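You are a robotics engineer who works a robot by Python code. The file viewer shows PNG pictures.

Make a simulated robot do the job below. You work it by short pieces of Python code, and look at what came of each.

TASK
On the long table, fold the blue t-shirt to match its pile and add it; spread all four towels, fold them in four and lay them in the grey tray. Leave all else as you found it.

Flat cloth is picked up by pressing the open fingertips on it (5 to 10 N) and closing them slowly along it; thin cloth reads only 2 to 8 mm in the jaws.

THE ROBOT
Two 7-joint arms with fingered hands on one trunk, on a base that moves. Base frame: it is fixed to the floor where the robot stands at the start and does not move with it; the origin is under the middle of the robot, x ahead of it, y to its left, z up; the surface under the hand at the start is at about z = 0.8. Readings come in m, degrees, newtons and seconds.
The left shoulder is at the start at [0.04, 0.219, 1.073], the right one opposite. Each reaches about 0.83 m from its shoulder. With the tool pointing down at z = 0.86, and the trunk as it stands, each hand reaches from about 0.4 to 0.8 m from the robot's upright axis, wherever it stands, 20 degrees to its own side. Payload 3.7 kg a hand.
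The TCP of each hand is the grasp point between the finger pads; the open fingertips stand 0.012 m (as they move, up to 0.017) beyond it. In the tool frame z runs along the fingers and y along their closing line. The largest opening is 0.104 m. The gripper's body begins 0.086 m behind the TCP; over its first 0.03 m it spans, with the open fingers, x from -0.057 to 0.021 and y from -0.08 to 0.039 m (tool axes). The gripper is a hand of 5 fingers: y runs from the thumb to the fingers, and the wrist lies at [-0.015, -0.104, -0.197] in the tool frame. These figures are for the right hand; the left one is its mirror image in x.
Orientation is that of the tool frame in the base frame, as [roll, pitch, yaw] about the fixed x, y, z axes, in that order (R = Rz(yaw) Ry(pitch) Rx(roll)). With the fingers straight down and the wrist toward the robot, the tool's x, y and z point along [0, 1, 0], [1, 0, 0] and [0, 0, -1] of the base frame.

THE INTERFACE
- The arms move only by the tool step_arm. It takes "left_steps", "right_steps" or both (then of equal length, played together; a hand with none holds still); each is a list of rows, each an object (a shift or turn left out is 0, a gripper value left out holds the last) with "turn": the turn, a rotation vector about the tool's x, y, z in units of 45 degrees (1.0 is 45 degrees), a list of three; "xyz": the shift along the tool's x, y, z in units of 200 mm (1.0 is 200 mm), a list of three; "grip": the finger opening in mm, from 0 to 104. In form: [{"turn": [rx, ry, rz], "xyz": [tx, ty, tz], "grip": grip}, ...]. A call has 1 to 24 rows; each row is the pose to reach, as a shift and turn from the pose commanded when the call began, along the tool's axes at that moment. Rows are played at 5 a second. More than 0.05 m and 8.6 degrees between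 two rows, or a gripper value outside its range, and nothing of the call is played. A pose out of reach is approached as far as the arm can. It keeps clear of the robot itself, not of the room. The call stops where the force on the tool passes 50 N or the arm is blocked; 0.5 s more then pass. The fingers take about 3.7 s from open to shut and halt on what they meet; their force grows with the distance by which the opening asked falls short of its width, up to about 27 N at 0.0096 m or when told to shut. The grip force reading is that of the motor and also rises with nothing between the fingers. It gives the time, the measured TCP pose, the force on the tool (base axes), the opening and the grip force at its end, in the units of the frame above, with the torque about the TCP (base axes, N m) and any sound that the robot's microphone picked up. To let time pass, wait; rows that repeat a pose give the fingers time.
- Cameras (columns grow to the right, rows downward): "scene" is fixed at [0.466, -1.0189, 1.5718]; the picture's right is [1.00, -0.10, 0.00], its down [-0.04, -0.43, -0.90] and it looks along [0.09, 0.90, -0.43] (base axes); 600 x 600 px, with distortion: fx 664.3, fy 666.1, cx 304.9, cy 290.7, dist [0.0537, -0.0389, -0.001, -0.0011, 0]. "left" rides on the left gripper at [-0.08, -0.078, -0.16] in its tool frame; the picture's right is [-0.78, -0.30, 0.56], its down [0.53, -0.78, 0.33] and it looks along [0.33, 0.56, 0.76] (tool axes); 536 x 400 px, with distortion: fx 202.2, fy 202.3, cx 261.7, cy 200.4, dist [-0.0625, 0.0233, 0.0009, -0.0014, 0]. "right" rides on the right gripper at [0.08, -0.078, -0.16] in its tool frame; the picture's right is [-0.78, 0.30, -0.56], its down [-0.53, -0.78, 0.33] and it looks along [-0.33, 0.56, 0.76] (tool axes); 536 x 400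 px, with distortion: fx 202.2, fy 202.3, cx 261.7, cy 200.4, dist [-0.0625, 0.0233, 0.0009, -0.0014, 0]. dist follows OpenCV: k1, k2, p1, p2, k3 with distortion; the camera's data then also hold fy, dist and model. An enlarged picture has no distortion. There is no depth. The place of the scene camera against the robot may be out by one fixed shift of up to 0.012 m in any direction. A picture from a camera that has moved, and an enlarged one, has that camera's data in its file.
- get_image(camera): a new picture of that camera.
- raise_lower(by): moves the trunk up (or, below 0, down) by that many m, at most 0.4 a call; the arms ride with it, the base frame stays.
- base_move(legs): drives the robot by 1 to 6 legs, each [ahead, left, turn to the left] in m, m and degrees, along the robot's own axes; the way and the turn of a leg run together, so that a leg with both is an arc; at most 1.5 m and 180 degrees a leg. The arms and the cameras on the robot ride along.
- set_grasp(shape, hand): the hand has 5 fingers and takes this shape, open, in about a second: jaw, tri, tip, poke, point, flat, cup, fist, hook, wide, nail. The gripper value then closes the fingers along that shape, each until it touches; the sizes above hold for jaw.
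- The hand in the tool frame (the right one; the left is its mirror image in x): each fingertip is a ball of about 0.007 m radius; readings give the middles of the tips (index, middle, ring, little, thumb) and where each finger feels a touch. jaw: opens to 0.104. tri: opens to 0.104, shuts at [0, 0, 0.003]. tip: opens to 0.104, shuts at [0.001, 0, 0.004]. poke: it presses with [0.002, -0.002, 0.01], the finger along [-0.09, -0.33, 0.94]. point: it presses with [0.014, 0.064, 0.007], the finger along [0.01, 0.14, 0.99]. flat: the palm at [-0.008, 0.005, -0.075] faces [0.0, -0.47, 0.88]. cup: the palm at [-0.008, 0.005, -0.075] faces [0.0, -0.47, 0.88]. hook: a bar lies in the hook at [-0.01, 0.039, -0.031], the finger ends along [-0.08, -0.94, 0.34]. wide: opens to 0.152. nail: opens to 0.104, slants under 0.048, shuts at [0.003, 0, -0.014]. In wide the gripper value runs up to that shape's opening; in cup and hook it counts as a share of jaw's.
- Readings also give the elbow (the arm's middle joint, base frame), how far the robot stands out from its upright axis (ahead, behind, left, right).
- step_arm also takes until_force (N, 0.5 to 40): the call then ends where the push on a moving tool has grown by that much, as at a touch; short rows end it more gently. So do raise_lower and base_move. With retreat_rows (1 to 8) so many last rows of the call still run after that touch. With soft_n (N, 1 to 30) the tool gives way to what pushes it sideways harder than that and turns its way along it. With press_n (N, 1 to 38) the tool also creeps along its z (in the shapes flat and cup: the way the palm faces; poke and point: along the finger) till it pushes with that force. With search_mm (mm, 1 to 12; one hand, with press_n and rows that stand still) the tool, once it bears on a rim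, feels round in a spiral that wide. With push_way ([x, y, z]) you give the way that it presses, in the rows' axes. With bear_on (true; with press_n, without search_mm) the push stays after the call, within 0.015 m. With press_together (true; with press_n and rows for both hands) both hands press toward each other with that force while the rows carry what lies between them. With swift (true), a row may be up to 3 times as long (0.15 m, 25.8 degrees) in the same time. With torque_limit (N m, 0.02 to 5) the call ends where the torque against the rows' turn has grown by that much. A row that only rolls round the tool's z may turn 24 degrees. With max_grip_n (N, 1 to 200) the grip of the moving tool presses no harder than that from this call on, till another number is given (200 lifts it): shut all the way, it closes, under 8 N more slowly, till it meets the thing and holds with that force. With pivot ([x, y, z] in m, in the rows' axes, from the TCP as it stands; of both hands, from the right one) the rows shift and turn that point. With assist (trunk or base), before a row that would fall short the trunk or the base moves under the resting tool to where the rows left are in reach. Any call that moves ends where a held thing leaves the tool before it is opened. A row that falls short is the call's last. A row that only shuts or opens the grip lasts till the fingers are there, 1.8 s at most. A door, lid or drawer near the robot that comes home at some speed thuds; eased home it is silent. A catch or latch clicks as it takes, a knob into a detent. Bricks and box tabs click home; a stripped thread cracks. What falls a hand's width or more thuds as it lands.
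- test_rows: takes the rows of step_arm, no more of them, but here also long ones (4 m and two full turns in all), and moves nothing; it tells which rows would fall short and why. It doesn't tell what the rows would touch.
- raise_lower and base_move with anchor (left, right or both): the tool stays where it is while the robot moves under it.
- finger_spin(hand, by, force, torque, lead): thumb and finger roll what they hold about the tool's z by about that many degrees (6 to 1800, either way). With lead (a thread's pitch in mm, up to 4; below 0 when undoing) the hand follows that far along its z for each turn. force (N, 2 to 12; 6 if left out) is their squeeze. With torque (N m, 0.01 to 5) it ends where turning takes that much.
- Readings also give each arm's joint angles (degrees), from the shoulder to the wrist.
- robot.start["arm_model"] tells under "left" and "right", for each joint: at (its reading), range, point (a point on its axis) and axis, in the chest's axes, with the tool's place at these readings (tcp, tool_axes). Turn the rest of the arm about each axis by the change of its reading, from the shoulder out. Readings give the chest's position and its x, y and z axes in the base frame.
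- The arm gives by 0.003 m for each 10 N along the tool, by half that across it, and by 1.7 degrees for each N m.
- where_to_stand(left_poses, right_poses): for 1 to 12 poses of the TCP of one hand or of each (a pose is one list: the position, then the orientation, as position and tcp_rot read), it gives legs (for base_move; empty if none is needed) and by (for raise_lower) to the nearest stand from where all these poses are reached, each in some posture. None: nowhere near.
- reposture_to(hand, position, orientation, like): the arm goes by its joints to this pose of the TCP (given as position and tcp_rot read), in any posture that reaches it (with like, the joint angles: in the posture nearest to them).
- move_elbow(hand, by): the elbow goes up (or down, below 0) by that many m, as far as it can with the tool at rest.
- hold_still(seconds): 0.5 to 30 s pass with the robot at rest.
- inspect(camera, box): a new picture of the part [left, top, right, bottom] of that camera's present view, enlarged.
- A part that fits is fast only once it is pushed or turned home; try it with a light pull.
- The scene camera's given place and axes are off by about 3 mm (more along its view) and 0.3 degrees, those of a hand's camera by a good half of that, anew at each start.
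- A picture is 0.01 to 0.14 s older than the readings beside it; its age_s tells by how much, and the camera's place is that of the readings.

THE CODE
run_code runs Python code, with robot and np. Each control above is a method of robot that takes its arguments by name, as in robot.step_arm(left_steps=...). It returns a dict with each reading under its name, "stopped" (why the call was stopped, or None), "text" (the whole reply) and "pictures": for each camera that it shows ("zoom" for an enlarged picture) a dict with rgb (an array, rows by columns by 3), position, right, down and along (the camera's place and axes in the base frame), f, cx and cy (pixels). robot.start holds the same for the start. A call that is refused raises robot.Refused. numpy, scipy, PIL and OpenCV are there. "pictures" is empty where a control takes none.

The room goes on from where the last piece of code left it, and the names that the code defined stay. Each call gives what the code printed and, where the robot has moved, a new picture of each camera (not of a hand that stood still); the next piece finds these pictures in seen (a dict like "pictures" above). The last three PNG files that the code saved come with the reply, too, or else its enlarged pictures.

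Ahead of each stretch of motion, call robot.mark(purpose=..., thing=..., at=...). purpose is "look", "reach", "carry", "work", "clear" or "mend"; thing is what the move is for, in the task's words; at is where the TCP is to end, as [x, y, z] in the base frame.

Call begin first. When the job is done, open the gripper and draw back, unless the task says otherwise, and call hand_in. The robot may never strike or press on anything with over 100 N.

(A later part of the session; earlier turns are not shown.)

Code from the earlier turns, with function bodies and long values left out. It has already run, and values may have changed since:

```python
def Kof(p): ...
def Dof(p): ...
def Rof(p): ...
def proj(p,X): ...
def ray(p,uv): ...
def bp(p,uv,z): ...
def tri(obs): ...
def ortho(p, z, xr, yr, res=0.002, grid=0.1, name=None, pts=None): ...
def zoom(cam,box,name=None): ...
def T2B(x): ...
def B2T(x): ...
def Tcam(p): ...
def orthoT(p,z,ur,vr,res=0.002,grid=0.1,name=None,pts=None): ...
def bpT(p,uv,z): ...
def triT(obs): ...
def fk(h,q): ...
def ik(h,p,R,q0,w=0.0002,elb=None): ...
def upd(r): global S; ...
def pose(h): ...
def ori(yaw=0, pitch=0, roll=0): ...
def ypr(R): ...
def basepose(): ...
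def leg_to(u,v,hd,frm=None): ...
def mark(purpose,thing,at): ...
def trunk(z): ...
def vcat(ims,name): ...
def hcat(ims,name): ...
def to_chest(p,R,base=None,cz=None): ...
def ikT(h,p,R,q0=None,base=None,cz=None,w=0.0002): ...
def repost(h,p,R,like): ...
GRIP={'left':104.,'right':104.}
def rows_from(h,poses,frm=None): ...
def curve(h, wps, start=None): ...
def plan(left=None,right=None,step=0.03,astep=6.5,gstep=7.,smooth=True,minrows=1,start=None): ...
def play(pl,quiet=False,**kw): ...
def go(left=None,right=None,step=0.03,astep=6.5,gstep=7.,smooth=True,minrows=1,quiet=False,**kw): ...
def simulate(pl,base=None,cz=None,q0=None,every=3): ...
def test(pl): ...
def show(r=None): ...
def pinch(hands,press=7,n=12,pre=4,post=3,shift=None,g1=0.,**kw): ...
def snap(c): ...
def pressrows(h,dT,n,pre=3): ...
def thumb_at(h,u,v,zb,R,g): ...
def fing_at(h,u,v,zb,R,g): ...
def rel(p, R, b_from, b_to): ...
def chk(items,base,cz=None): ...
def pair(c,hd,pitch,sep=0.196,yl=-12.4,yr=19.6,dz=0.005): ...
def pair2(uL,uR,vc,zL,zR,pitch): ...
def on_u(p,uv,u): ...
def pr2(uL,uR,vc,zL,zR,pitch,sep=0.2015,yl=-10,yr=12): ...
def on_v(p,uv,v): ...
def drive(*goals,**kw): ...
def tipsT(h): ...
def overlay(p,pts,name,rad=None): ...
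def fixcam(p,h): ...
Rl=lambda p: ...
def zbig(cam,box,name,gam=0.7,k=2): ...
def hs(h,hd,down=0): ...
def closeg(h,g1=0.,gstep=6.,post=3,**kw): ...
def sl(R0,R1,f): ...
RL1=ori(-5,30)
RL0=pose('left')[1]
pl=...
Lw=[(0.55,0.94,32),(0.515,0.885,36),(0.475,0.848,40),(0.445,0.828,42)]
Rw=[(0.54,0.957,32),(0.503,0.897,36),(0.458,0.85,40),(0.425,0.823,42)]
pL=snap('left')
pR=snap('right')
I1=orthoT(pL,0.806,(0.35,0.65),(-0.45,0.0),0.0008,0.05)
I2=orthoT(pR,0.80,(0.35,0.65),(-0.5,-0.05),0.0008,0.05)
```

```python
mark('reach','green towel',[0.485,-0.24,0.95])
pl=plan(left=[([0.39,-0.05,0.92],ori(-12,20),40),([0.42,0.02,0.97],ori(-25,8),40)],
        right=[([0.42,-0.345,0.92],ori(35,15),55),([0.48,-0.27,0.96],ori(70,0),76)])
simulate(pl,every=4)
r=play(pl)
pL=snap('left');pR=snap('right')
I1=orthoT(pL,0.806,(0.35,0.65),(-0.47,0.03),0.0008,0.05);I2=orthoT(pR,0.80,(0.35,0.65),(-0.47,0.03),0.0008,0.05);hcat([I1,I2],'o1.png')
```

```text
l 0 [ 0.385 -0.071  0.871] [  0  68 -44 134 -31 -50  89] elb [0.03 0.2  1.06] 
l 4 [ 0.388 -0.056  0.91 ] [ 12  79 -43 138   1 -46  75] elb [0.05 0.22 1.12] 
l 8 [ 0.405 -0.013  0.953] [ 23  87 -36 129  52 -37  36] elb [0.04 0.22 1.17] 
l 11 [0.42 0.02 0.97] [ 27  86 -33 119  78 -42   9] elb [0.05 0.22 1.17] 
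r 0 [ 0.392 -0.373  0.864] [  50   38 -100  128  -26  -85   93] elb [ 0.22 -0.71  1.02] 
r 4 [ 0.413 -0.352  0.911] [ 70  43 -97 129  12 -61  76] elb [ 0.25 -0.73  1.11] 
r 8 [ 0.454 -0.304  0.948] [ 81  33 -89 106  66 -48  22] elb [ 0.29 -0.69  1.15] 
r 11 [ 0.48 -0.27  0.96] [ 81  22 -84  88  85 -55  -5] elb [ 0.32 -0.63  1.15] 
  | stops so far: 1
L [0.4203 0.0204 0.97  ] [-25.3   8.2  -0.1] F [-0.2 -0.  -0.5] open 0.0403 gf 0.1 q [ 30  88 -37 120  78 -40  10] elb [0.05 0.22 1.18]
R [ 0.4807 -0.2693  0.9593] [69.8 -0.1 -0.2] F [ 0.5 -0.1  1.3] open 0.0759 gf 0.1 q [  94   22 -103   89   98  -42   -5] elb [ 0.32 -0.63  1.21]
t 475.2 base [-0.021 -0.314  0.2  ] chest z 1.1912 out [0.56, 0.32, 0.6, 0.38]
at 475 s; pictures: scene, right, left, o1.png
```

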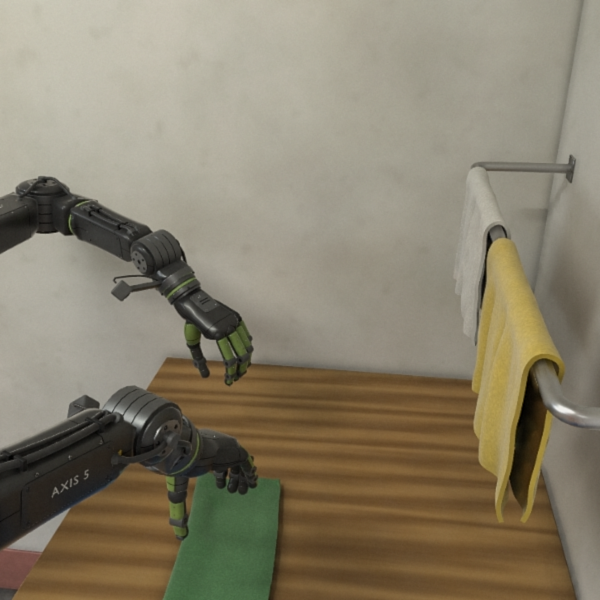

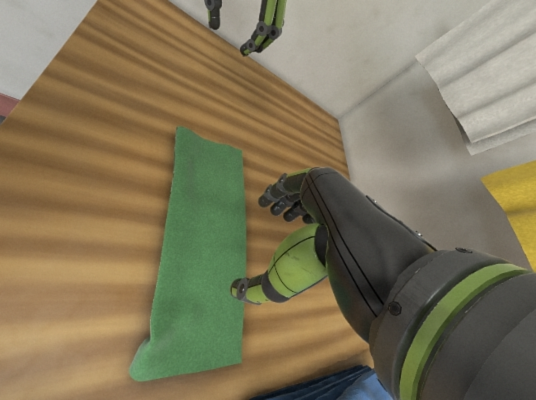

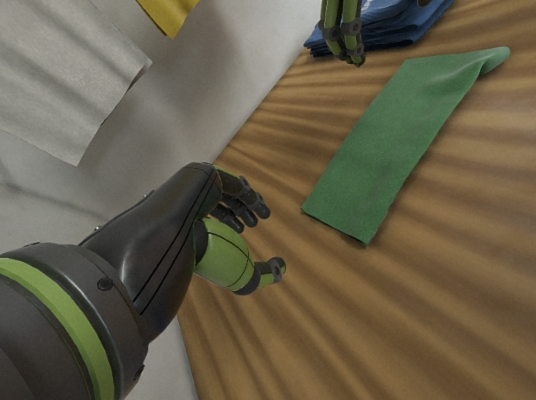

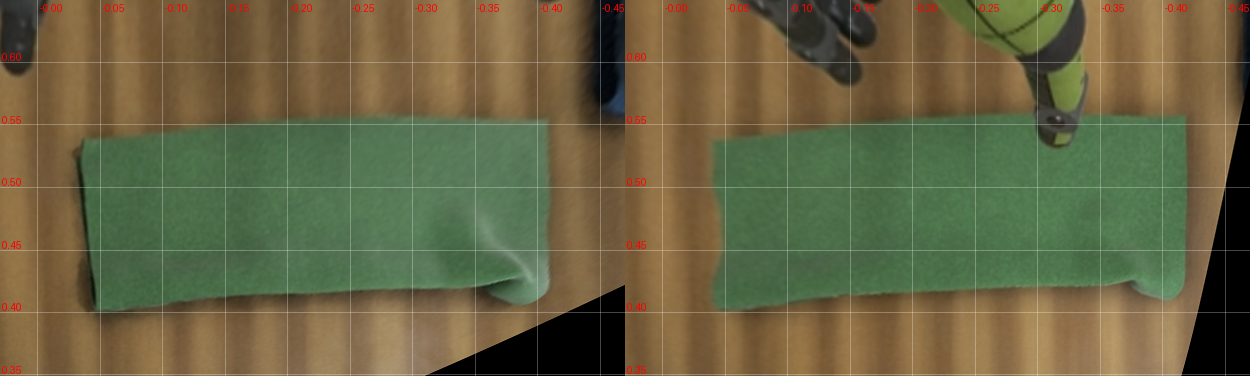

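```python
zbig('right',[110,300,210,400],'z.png',0.7,1.3);zbig('left',[430,20,530,120],'z2.png',0.7,1.3)
```

```text
at 475 s; pictures: z.png, z2.png
```

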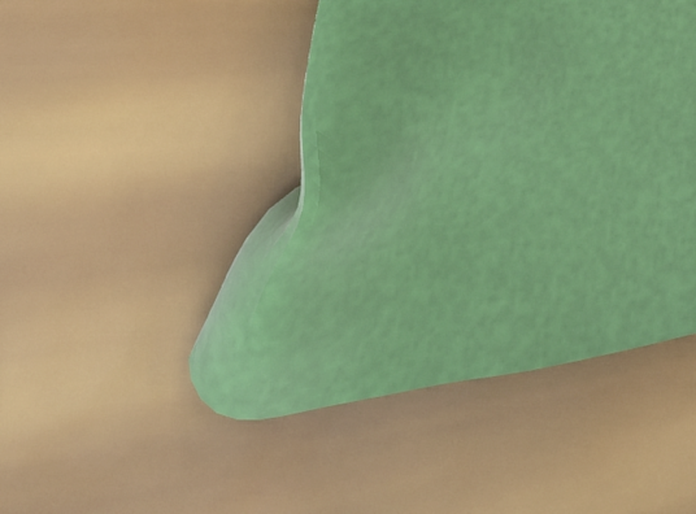

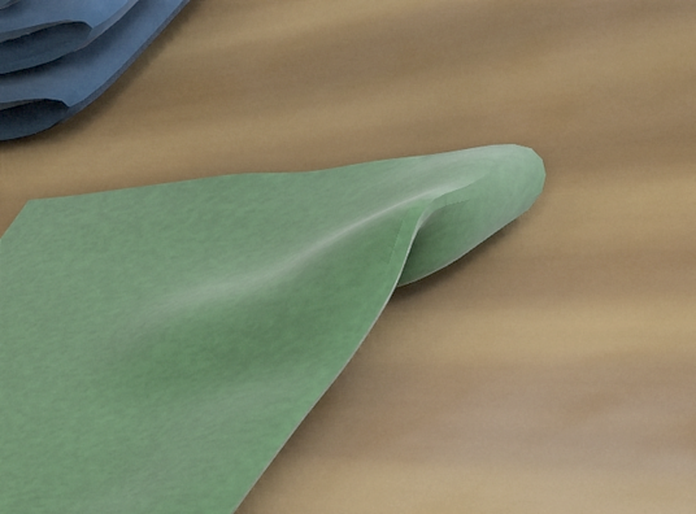

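```python
mark('reach','green towel',[0.483,-0.2305,0.812])
go(right=[([0.483,-0.234,0.87],ori(88,0),80),([0.483,-0.2305,0.835],ori(92,0),80)],quiet=True)
pR=snap('right');orthoT(pR,0.80,(0.35,0.65),(-0.47,0.03),0.0008,0.05,'o1.png');print(tipsT('right'))
```

```text
[[ 0.4746 -0.1833  0.8305]
 [ 0.4913 -0.1824  0.8313]
 [ 0.5084 -0.1812  0.8337]
 [ 0.5229 -0.1803  0.8491]
 [ 0.4842 -0.2776  0.8315]]
at 477 s; pictures: scene, right, o1.png
```

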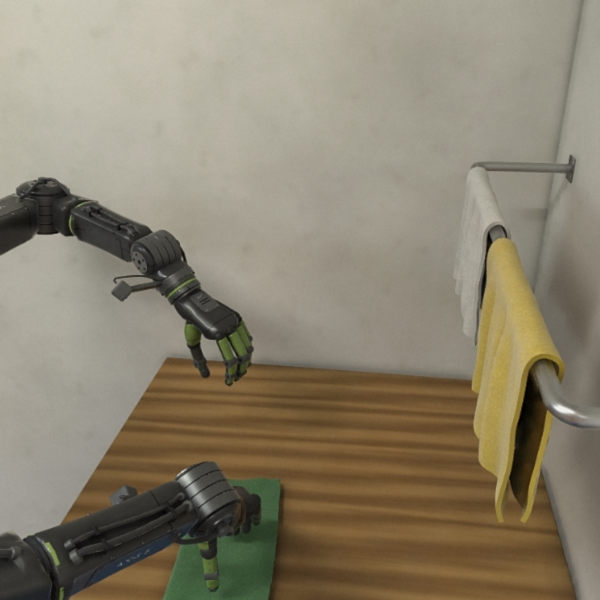

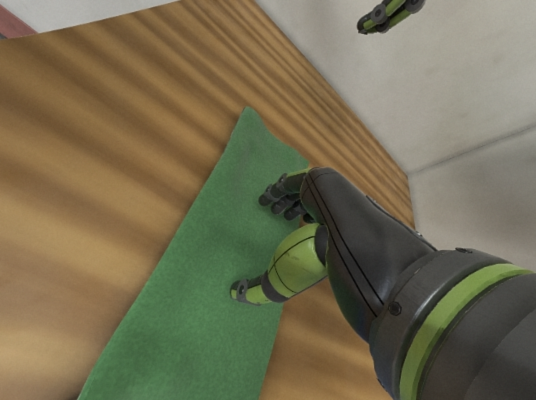

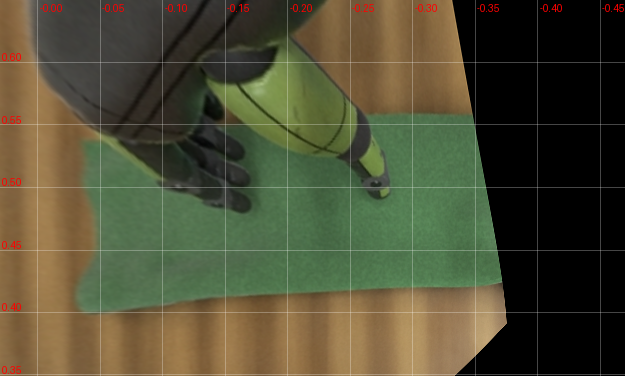

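```python
go(right=[([0.484,-0.2305,0.814],ori(92,0),80)],step=0.012,quiet=True)
mark('work','green towel',[0.484,-0.24,1.03])
r=pinch(['right'],press=7,n=15,pre=4,post=3,max_grip_n=12)
zoom('right',[100,100,380,380],'z0.png')
r=go(right=[([0.484,-0.2305,0.90],ori(92,0),None),([0.487,-0.24,1.03],ori(88,0),None)],step=0.02)
pL=snap('left');zbig('scene',[130,400,330,600],'z.png',0.7,1.1);zbig('left',[270,0,500,230],'z2.png',0.7,1.3)
```

```text
| left_mean force: [-0.32, -0.3, -0.25]
  | right_mean force: [1.01, -0.02, 6.11]
  | stops so far: 1
L [0.4204 0.0209 0.9699] [-25.2   8.2  -0.1] F [-0.4 -0.2 -0.3] open 0.0403 gf 0.1 q [ 30  88 -36 120  78 -41  10] elb [0.05 0.22 1.18]
R [ 0.4846 -0.2305  0.81  ] [91.8  0.4 -0. ] F [1.2 0.5 7.3] open 0.022 gf 11.7 q [ 72   8 -96  59 109 -47 -53] elb [ 0.32 -0.55  1.09]
t 483.4 base [-0.021 -0.314  0.2  ] chest z 1.189 out [0.58, 0.32, 0.6, 0.31]
  | stops so far: 1
L [0.4204 0.0209 0.9699] [-25.2   8.2  -0.1] F [-0.2 -0.4 -0.2] open 0.0403 gf 0.0 q [ 30  88 -36 120  78 -41  10] elb [0.05 0.22 1.18]
R [ 0.4864 -0.2398  1.0272] [88.3 -0.5  0. ] F [ 0.9 -0.1  1.3] open 0.0157 gf 12.0 q [ 95  14 -91  74 114 -60 -34] elb [ 0.33 -0.59  1.22]
t 486.3 base [-0.021 -0.314  0.2  ] chest z 1.1893 out [0.57, 0.32, 0.6, 0.34]
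at 487 s; pictures: scene, right, z0.png, z.png, z2.png
```

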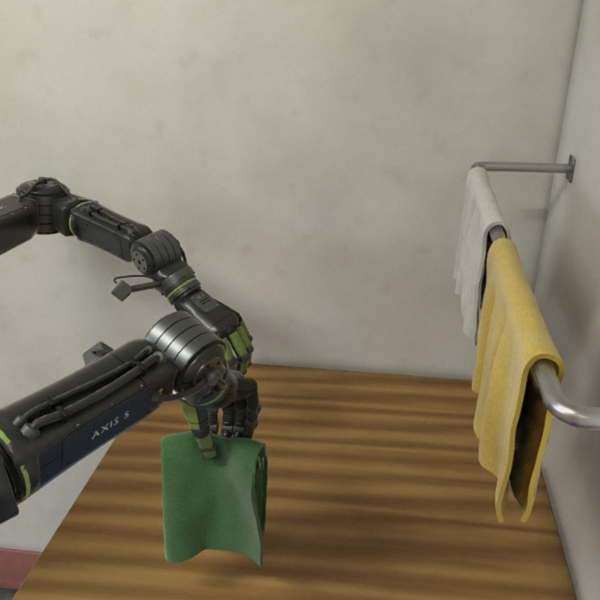

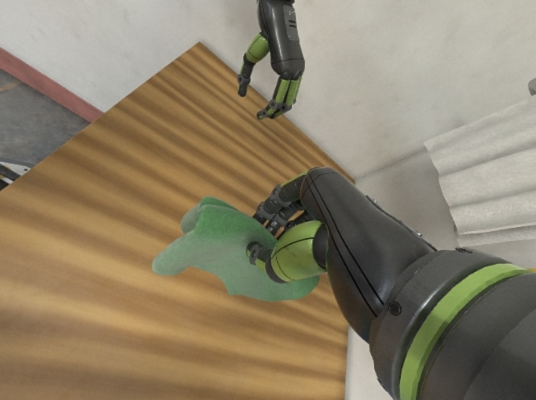

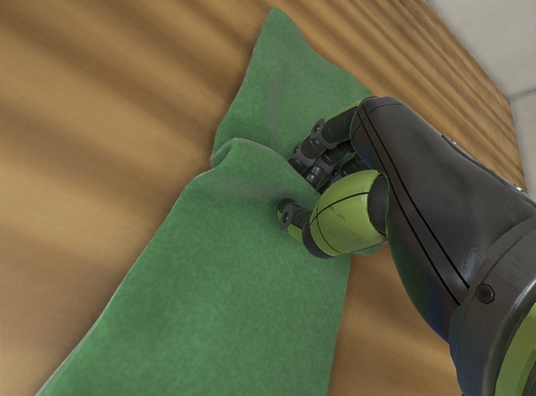

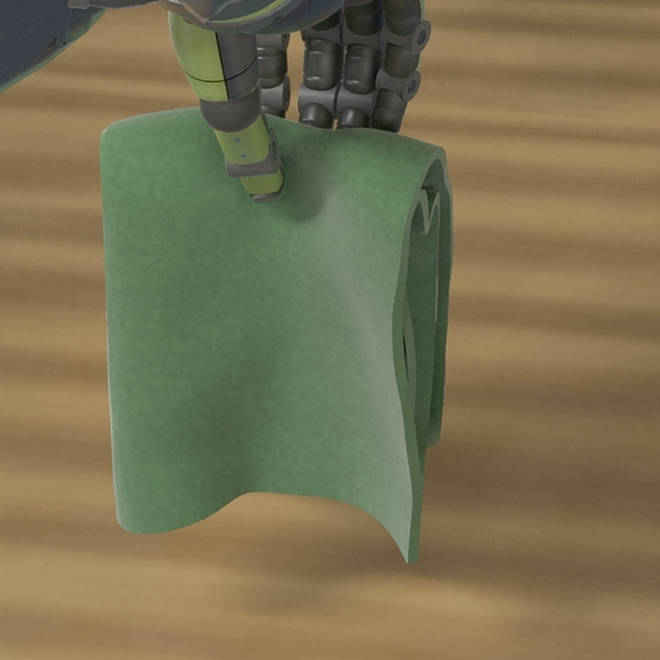

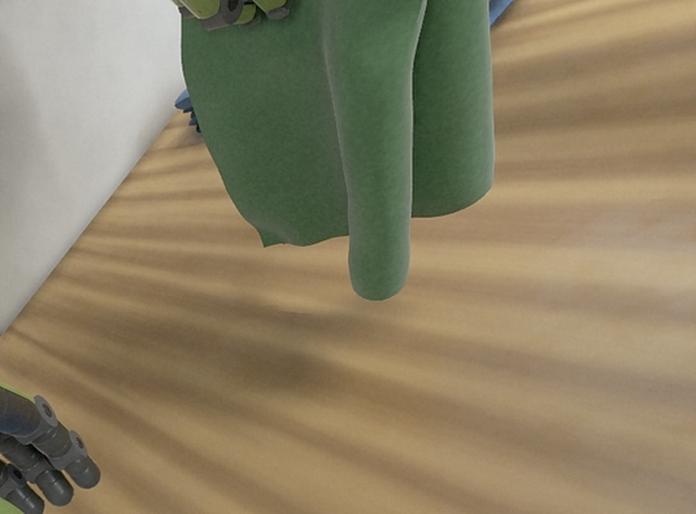

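```python
mark('carry','green towel',[0.70,-0.95,0.83])
pl=plan(right=[([0.51,-0.38,1.09],ori(45,12),None),([0.56,-0.57,1.11],ori(0,30),None)],step=0.03,astep=6)
r=play(pl,quiet=True)
r=drive((0.072,-0.60,0))
pR=snap('right');pL=snap('left')
```

```text
| stops so far: 1
L [ 0.5154 -0.2695  0.9706] [-25.6   8.2   0. ] F [ 0.1 -0.3 -0.1] open 0.0403 gf 0.0 q [ 30  88 -36 120  78 -41   9] elb [ 0.14 -0.06  1.18]
R [ 0.6498 -0.8599  1.109 ] [-0.6 29.9  0.1] F [-0.1 -0.3 -0.6] open 0.015 gf 11.8 q [ 105   63 -100  117   35  -56   74] elb [ 0.26 -1.09  1.23]
t 493.3 base [ 0.072 -0.6   -0.4  ] chest z 1.1895 out [0.61, 0.32, 0.6, 0.56]
at 493 s; pictures: scene, right, left
```

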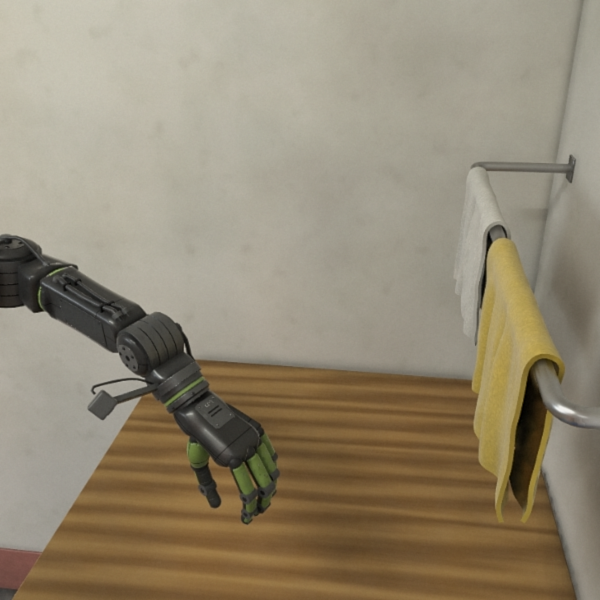

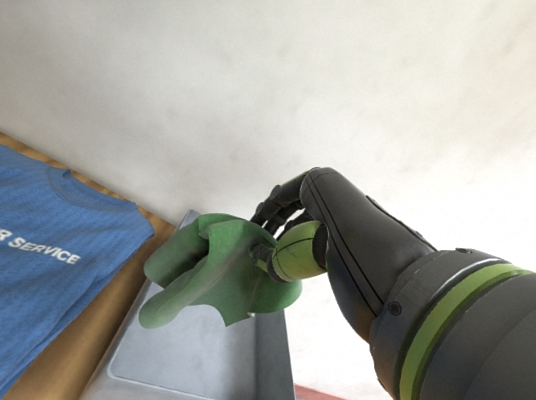

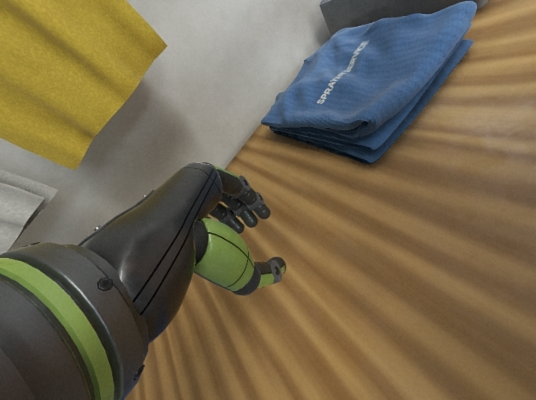

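```python
orthoT(pR,0.955,(0.55,0.85),(-1.0,-0.7),0.0006,0.05,'o1.png');zbig('right',[120,190,320,350],'z.png',0.7,1.5)
```

```text
at 495 s; pictures: o1.png, z.png
```

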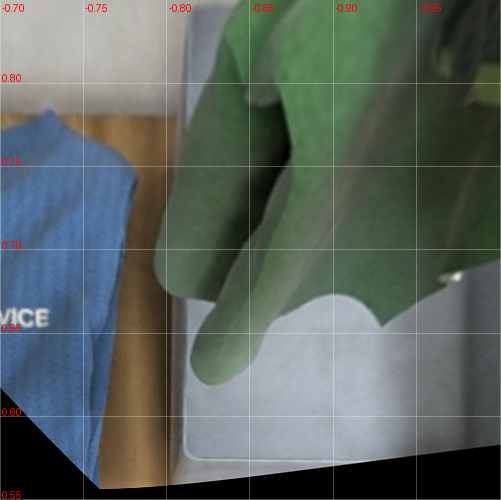

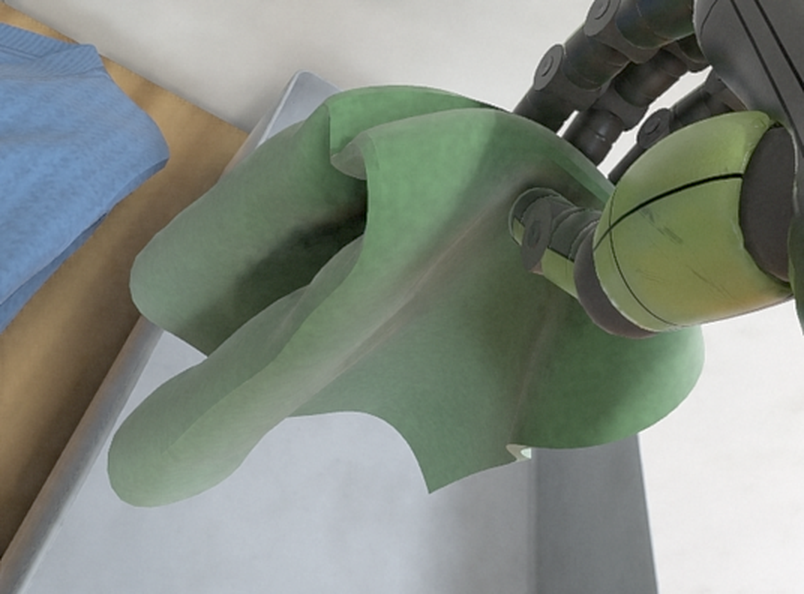

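```python
W=[(0.78,1.07,34),(0.835,0.99,35),(0.83,0.957,35),(0.797,0.944,33),(0.762,0.925,29),(0.73,0.893,22),(0.708,0.858,15),(0.697,0.831,10)]
V=[-0.935,-0.95]+[-0.95]*6
pl=plan(right=[([u,v,z],ori(0,p),None) for (u,z,p),v in zip(W[:2],V)],step=0.03)
r=play(pl,quiet=True)
pl=plan(right=[([u,v,z],ori(0,p),None) for (u,z,p),v in zip(W[2:6],V[2:])],step=0.014)
r=play(pl)
zbig('right',[120,120,360,340],'z.png',0.7,1.5)
```

```text
| stops so far: 1
L [ 0.5151 -0.2694  0.9704] [-25.6   8.2   0. ] F [-0.2 -0.4 -0.2] open 0.0403 gf 0.0 q [ 30  88 -37 120  78 -40   9] elb [ 0.14 -0.06  1.18]
R [ 0.7299 -0.9498  0.8925] [-0.3 22.   0.2] F [ 0.1 -0.2 -0.2] open 0.015 gf 12.1 q [ 76  55 -97  80  25 -26  71] elb [ 0.3  -1.07  1.14]
t 500.0 base [ 0.072 -0.6   -0.4  ] chest z 1.1901 out [0.7, 0.32, 0.6, 0.53]
at 500 s; pictures: scene, right, z.png
```

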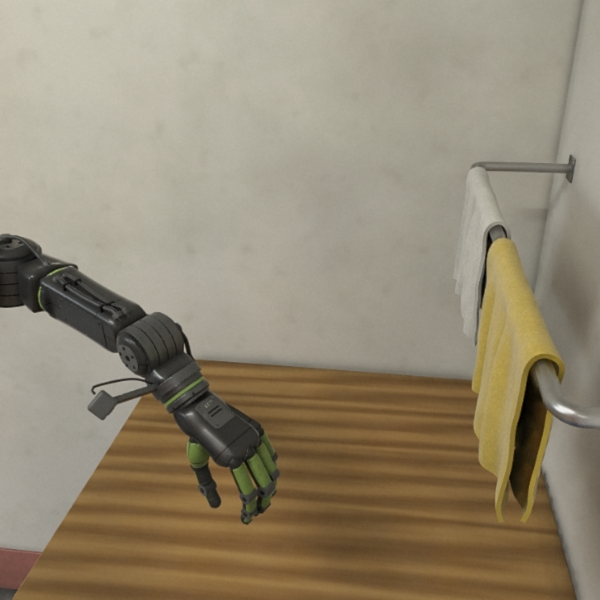

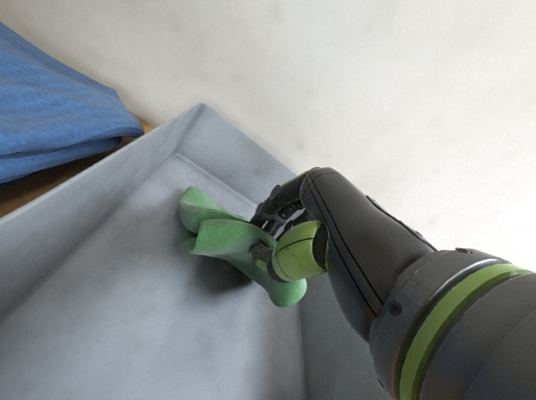

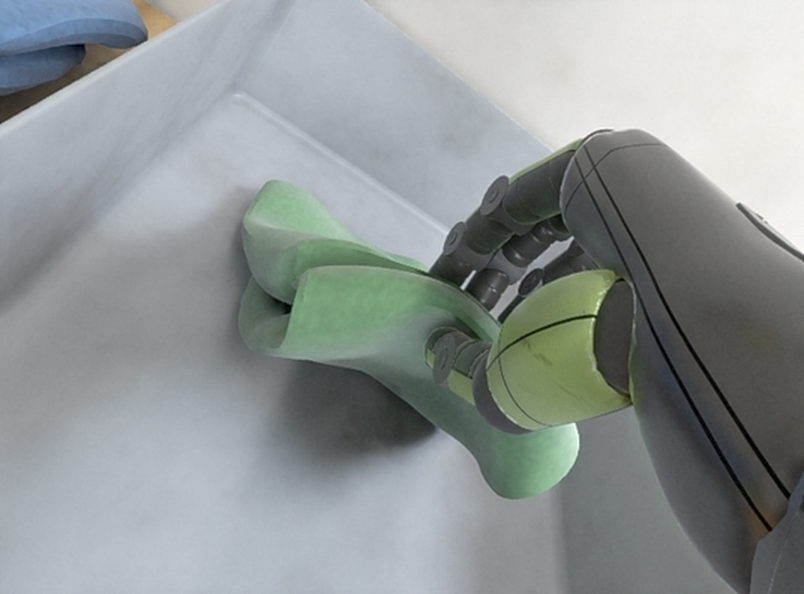

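```python
pl=plan(right=[([u,v,z],ori(0,p),None) for (u,z,p),v in zip(W[6:],V[6:])],step=0.012)
r=play(pl)
pR=snap('right');zbig('right',[120,90,360,340],'z.png',0.7,1.5);orthoT(pR,0.812,(0.62,0.92),(-1.1,-0.8),0.0006,0.05,'o1.png')
```

```text
| stops so far: 1
L [ 0.5151 -0.2692  0.9704] [-25.6   8.2   0. ] F [-0.  -0.3 -0.2] open 0.0403 gf 0.0 q [ 30  88 -37 120  78 -41   9] elb [ 0.14 -0.06  1.18]
R [ 0.6975 -0.9498  0.8313] [ 0.  10.1 -0.1] F [-0.1  0.2  0.7] open 0.015 gf 12.0 q [  79   52 -108   76   43  -25   61] elb [ 0.32 -1.06  1.14]
t 501.5 base [ 0.072 -0.6   -0.4  ] chest z 1.1899 out [0.68, 0.32, 0.6, 0.52]
at 502 s; pictures: scene, right, z.png, o1.png
```

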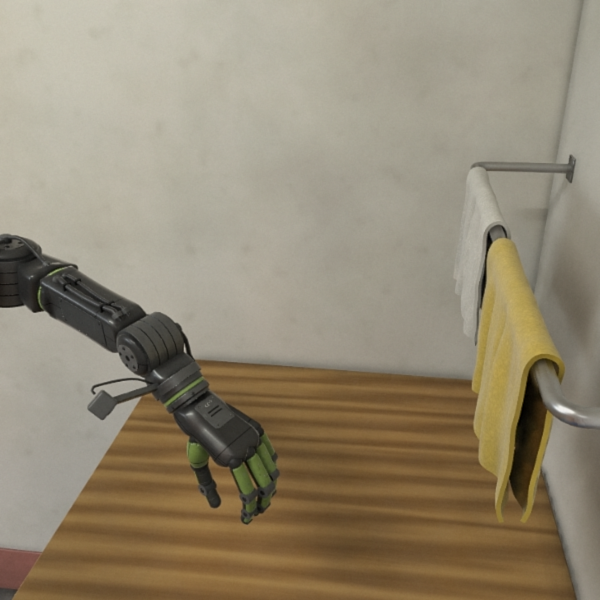

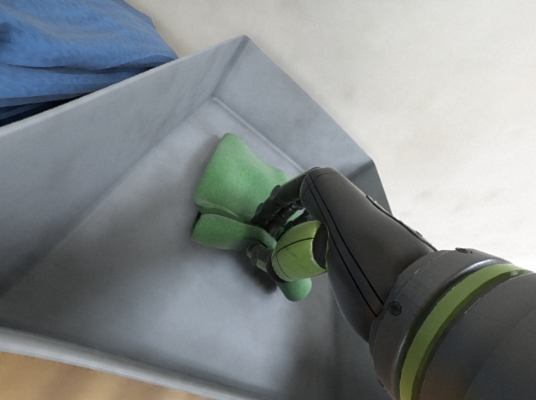

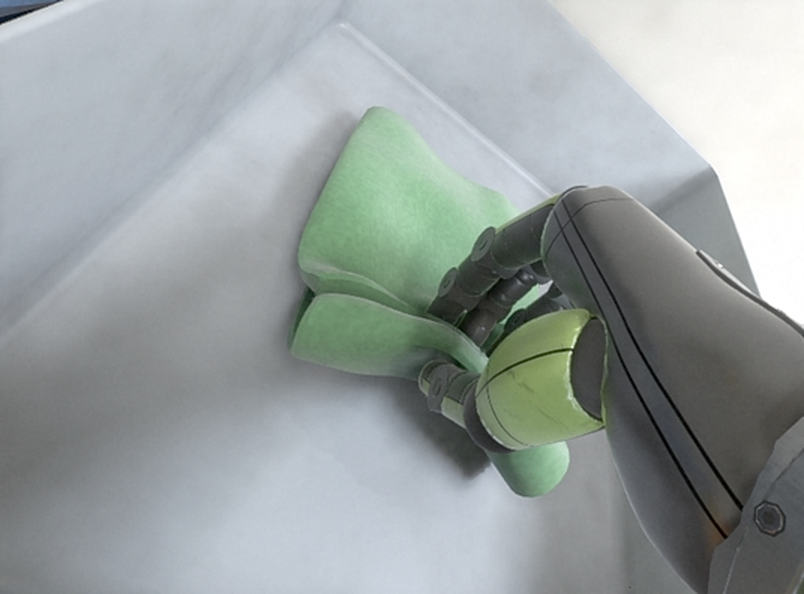

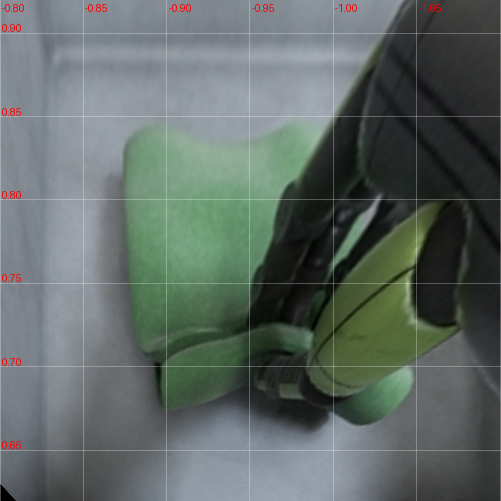

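```python
mark('clear','green towel',[0.68,-0.95,0.88])
GRIP['right']=14.
r=go(right=[([0.69,-0.95,0.833],ori(0,3),36),([0.68,-0.95,0.84],ori(0,-4),52)],step=0.01,gstep=5.5,max_grip_n=200)
zbig('right',[120,90,360,340],'z0.png',0.7,1.5)
```

```text
| stops so far: 1
L [ 0.5152 -0.2691  0.9703] [-25.6   8.2   0. ] F [-0.3 -0.3 -0.4] open 0.0403 gf 0.0 q [ 30  88 -36 120  79 -41   9] elb [ 0.14 -0.06  1.18]
R [ 0.6803 -0.9512  0.8397] [-0.  -3.9 -0.1] F [0.1 0.7 0.1] open 0.0511 gf 0.0 q [  88   48 -117   71   78  -34   35] elb [ 0.33 -1.04  1.17]
t 504.1 base [ 0.072 -0.6   -0.4  ] chest z 1.1877 out [0.68, 0.33, 0.6, 0.51]
at 504 s; pictures: scene, right, z0.png
```

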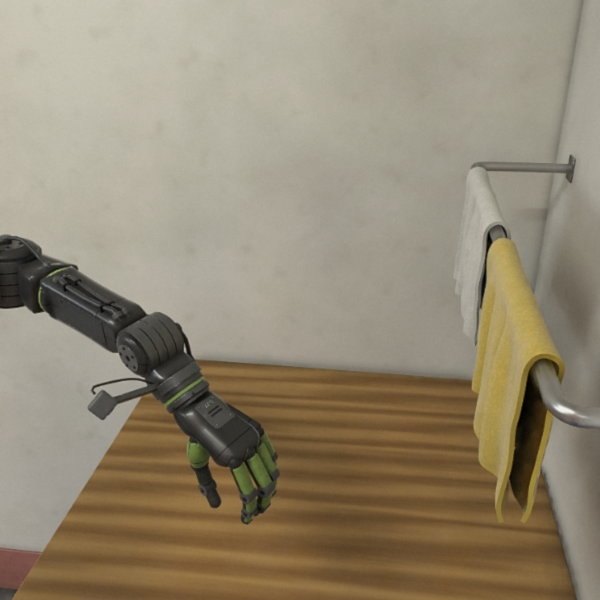

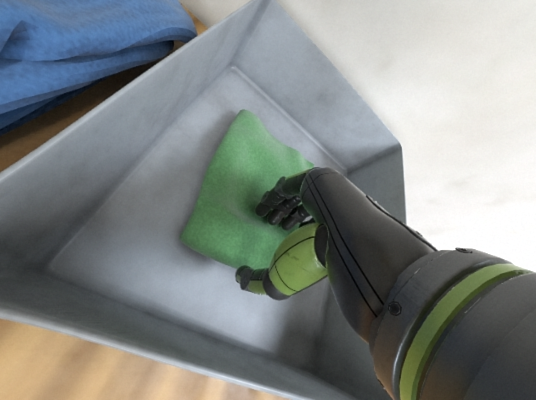

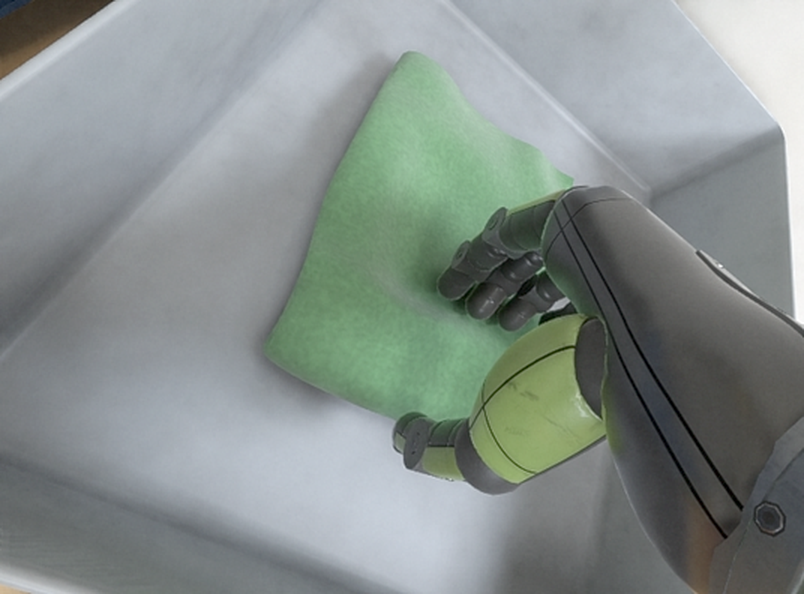

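```python
mark('reach','orange towel',[0.40,-0.92,0.97])
r=go(right=[([0.68,-0.955,0.90],ori(0,0),52),([0.665,-0.975,0.945],ori(2,7),52),([0.635,-0.995,0.96],ori(5,10),52)])
pR=snap('right');z=zbig('right',[130,140,280,290],'z.png',0.7,1.6);orthoT(pR,0.812,(0.62,0.92),(-1.1,-0.8),0.0006,0.05,'o1.png')
```

```text
| stops so far: 1
L [ 0.5154 -0.2694  0.9702] [-25.6   8.2   0. ] F [-0.6 -0.2 -0.5] open 0.0403 gf 0.1 q [ 30  87 -36 120  78 -41   9] elb [ 0.14 -0.06  1.17]
R [ 0.6351 -0.9956  0.9596] [4.9 9.9 0.2] F [ 0.5  0.3 -0.1] open 0.0511 gf 0.0 q [ 101   71 -114   95   69  -33   32] elb [ 0.23 -1.11  1.21]
t 505.8 base [ 0.072 -0.6   -0.4  ] chest z 1.1895 out [0.63, 0.32, 0.6, 0.58]
at 506 s; pictures: scene, right, z.png, o1.png
```

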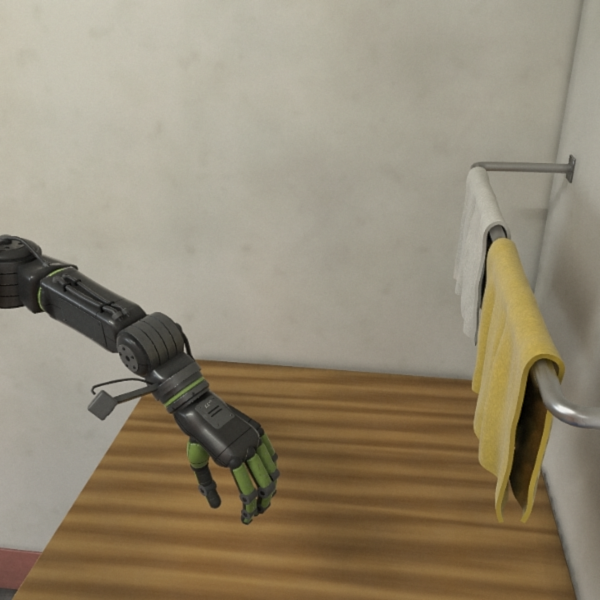

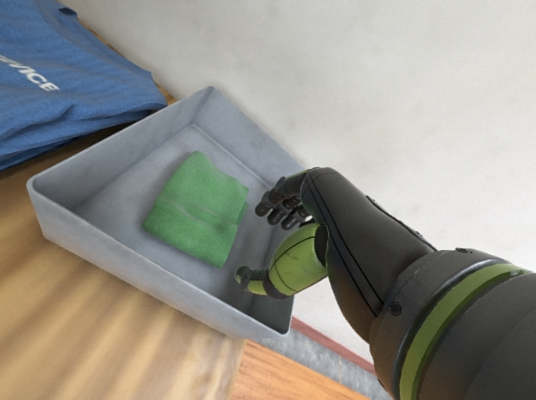

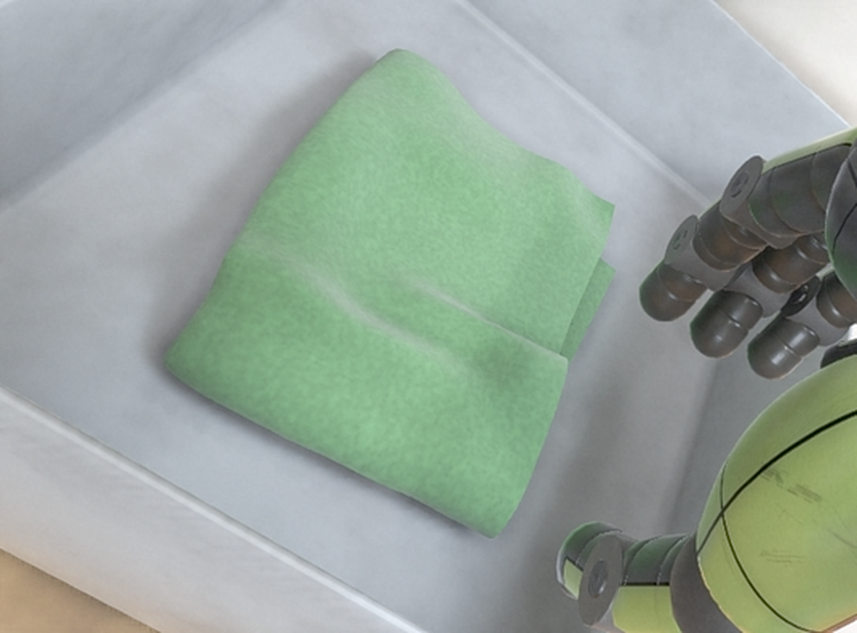

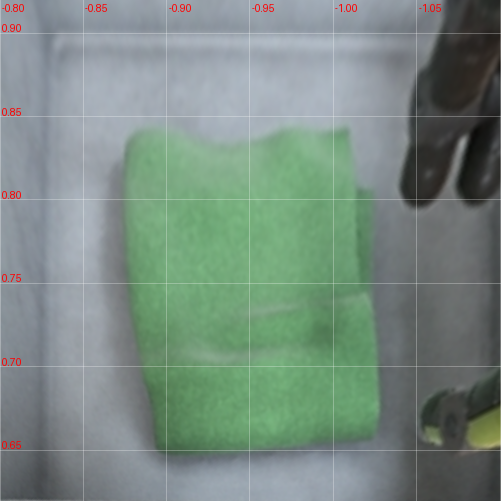

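```python
pl=plan(right=[([0.55,-0.985,0.975],ori(6,2),48),([0.46,-0.96,0.97],ori(8,-8),46)])
simulate(pl,every=3)
r=play(pl)
pR=snap('right');orthoT(pR,0.805,(0.25,0.55),(-1.08,-0.73),0.0005,0.05,'o1.png')
```

```text
r 0 [ 0.617 -0.994  0.965] [ 103   73 -114   98   70  -36   31] elb [ 0.22 -1.12  1.21] 
r 3 [ 0.53  -0.981  0.975] [ 107   83 -112  113   73  -51   29] elb [ 0.16 -1.13  1.2 ] 
r 6 [ 0.46 -0.96  0.97] [ 109   89 -111  124   75  -62   30] elb [ 0.13 -1.13  1.19] 
  | stops so far: 1
L [ 0.5147 -0.2694  0.9706] [-25.6   8.2   0. ] F [-0.1 -0.3 -0.3] open 0.0403 gf 0.0 q [ 30  87 -36 120  78 -41   9] elb [ 0.14 -0.06  1.17]
R [ 0.4594 -0.9602  0.97  ] [ 8.3 -7.9 -0.2] F [0.8 0.5 0. ] open 0.0465 gf 0.0 q [ 106   89 -108  124   75  -62   30] elb [ 0.13 -1.13  1.19]
t 507.9 base [ 0.072 -0.6   -0.4  ] chest z 1.1895 out [0.5, 0.32, 0.6, 0.6]
at 508 s; pictures: scene, right, o1.png
```

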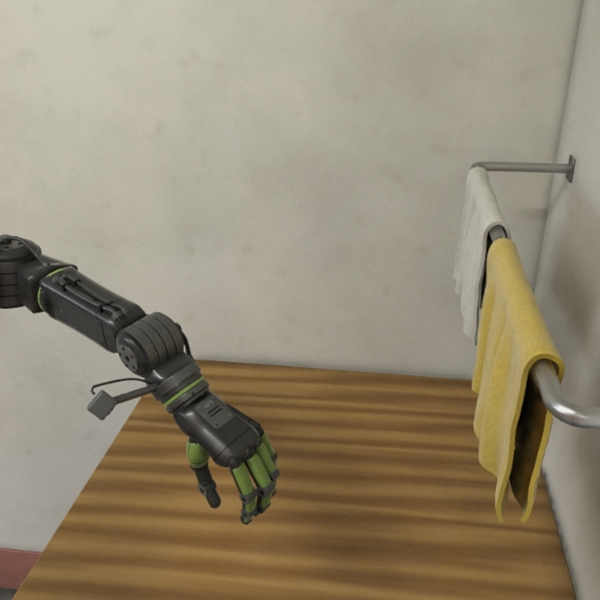

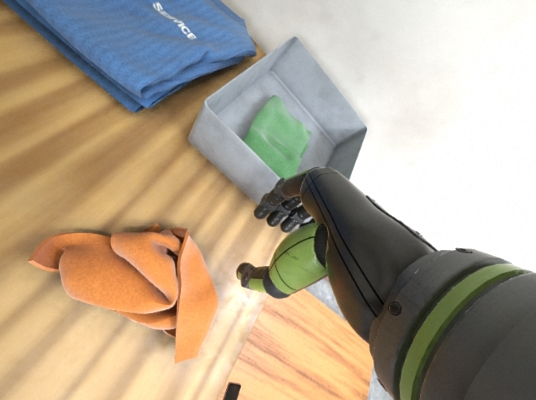

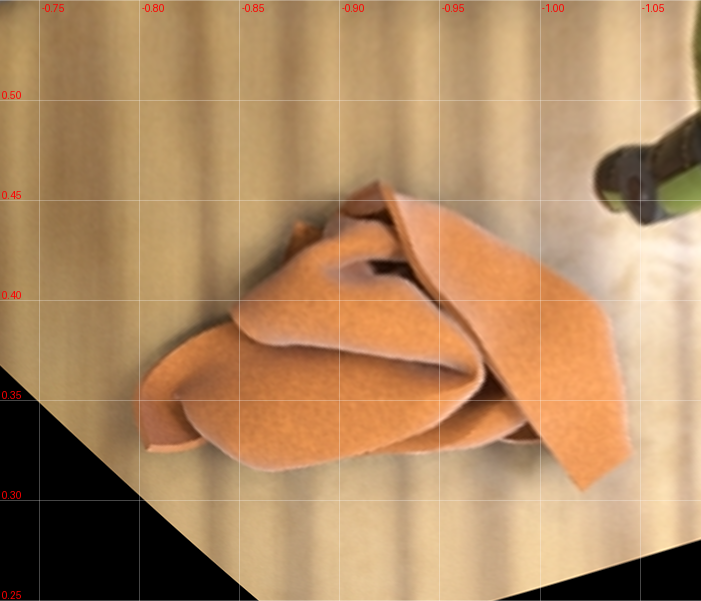

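```python
zO=zbig('right',[10,195,240,385],'z.png',1.0,2)
```

```text
at 508 s; pictures: z.png
```

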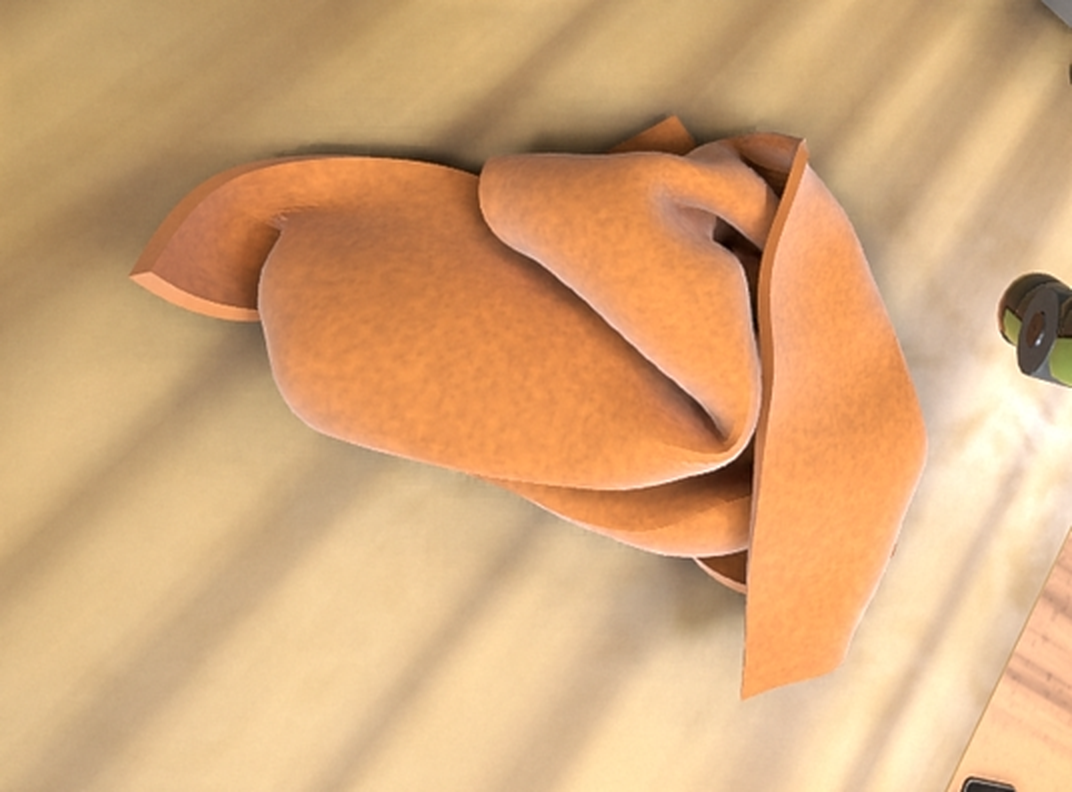

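```python
pl=plan(right=[([0.375,-0.90,0.935],ori(45,-5),42)])
simulate(pl,every=3);test(pl)
```

```text
r 0 [ 0.449 -0.953  0.966] [ 106   91 -109  126   76  -60   26] elb [ 0.12 -1.13  1.19] 
r 3 [ 0.399 -0.917  0.945] [ 103   97 -112  133   82  -54    2] elb [ 0.09 -1.13  1.18] 
r 5 [ 0.375 -0.9    0.935] [ 102   99 -113  136   86  -52  -10] elb [ 0.08 -1.13  1.18] 
every row is in reach
right fingertips at the last pose, as now bent (base frame): [[0.174, -0.942, 0.928], [0.183, -0.956, 0.928], [0.193, -0.97, 0.932], [0.203, -0.982, 0.944], [0.125, -0.978, 0.935]]
at 508 s; pictures: scene
```

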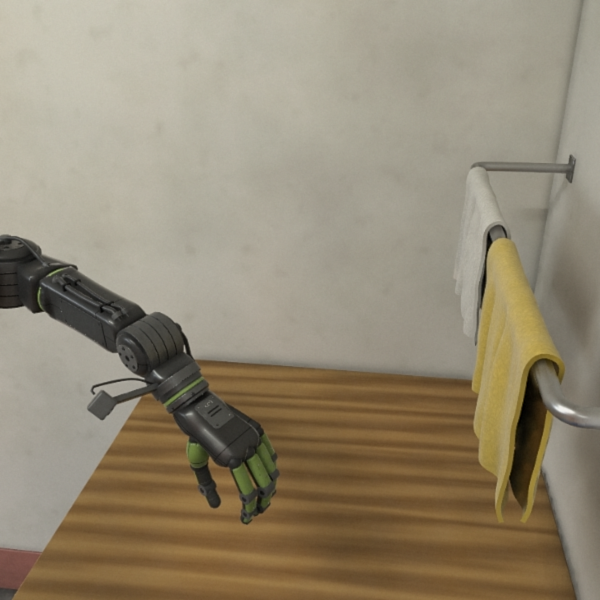

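```python
pR1=pR
r=play(pl)
pR=snap('right');zO2=zbig('right',[70,190,330,400],'z.png',1.0,2)
orthoT(pR,0.805,(0.25,0.55),(-1.08,-0.73),0.0005,0.05,'o1.png')
```

```text
| stops so far: 1
L [ 0.5144 -0.2692  0.9707] [-25.6   8.2   0. ] F [-0.3 -0.2 -0.1] open 0.0403 gf 0.1 q [ 30  87 -36 120  78 -41   9] elb [ 0.14 -0.06  1.17]
R [ 0.375  -0.8989  0.9352] [44.6 -5.1  0.1] F [0.5 0.2 0.8] open 0.043 gf 0.0 q [ 107   99 -117  136   85  -53   -9] elb [ 0.08 -1.13  1.17]
t 509.7 base [ 0.072 -0.6   -0.4  ] chest z 1.1894 out [0.5, 0.33, 0.6, 0.6]
at 510 s; pictures: scene, right, z.png, o1.png
```

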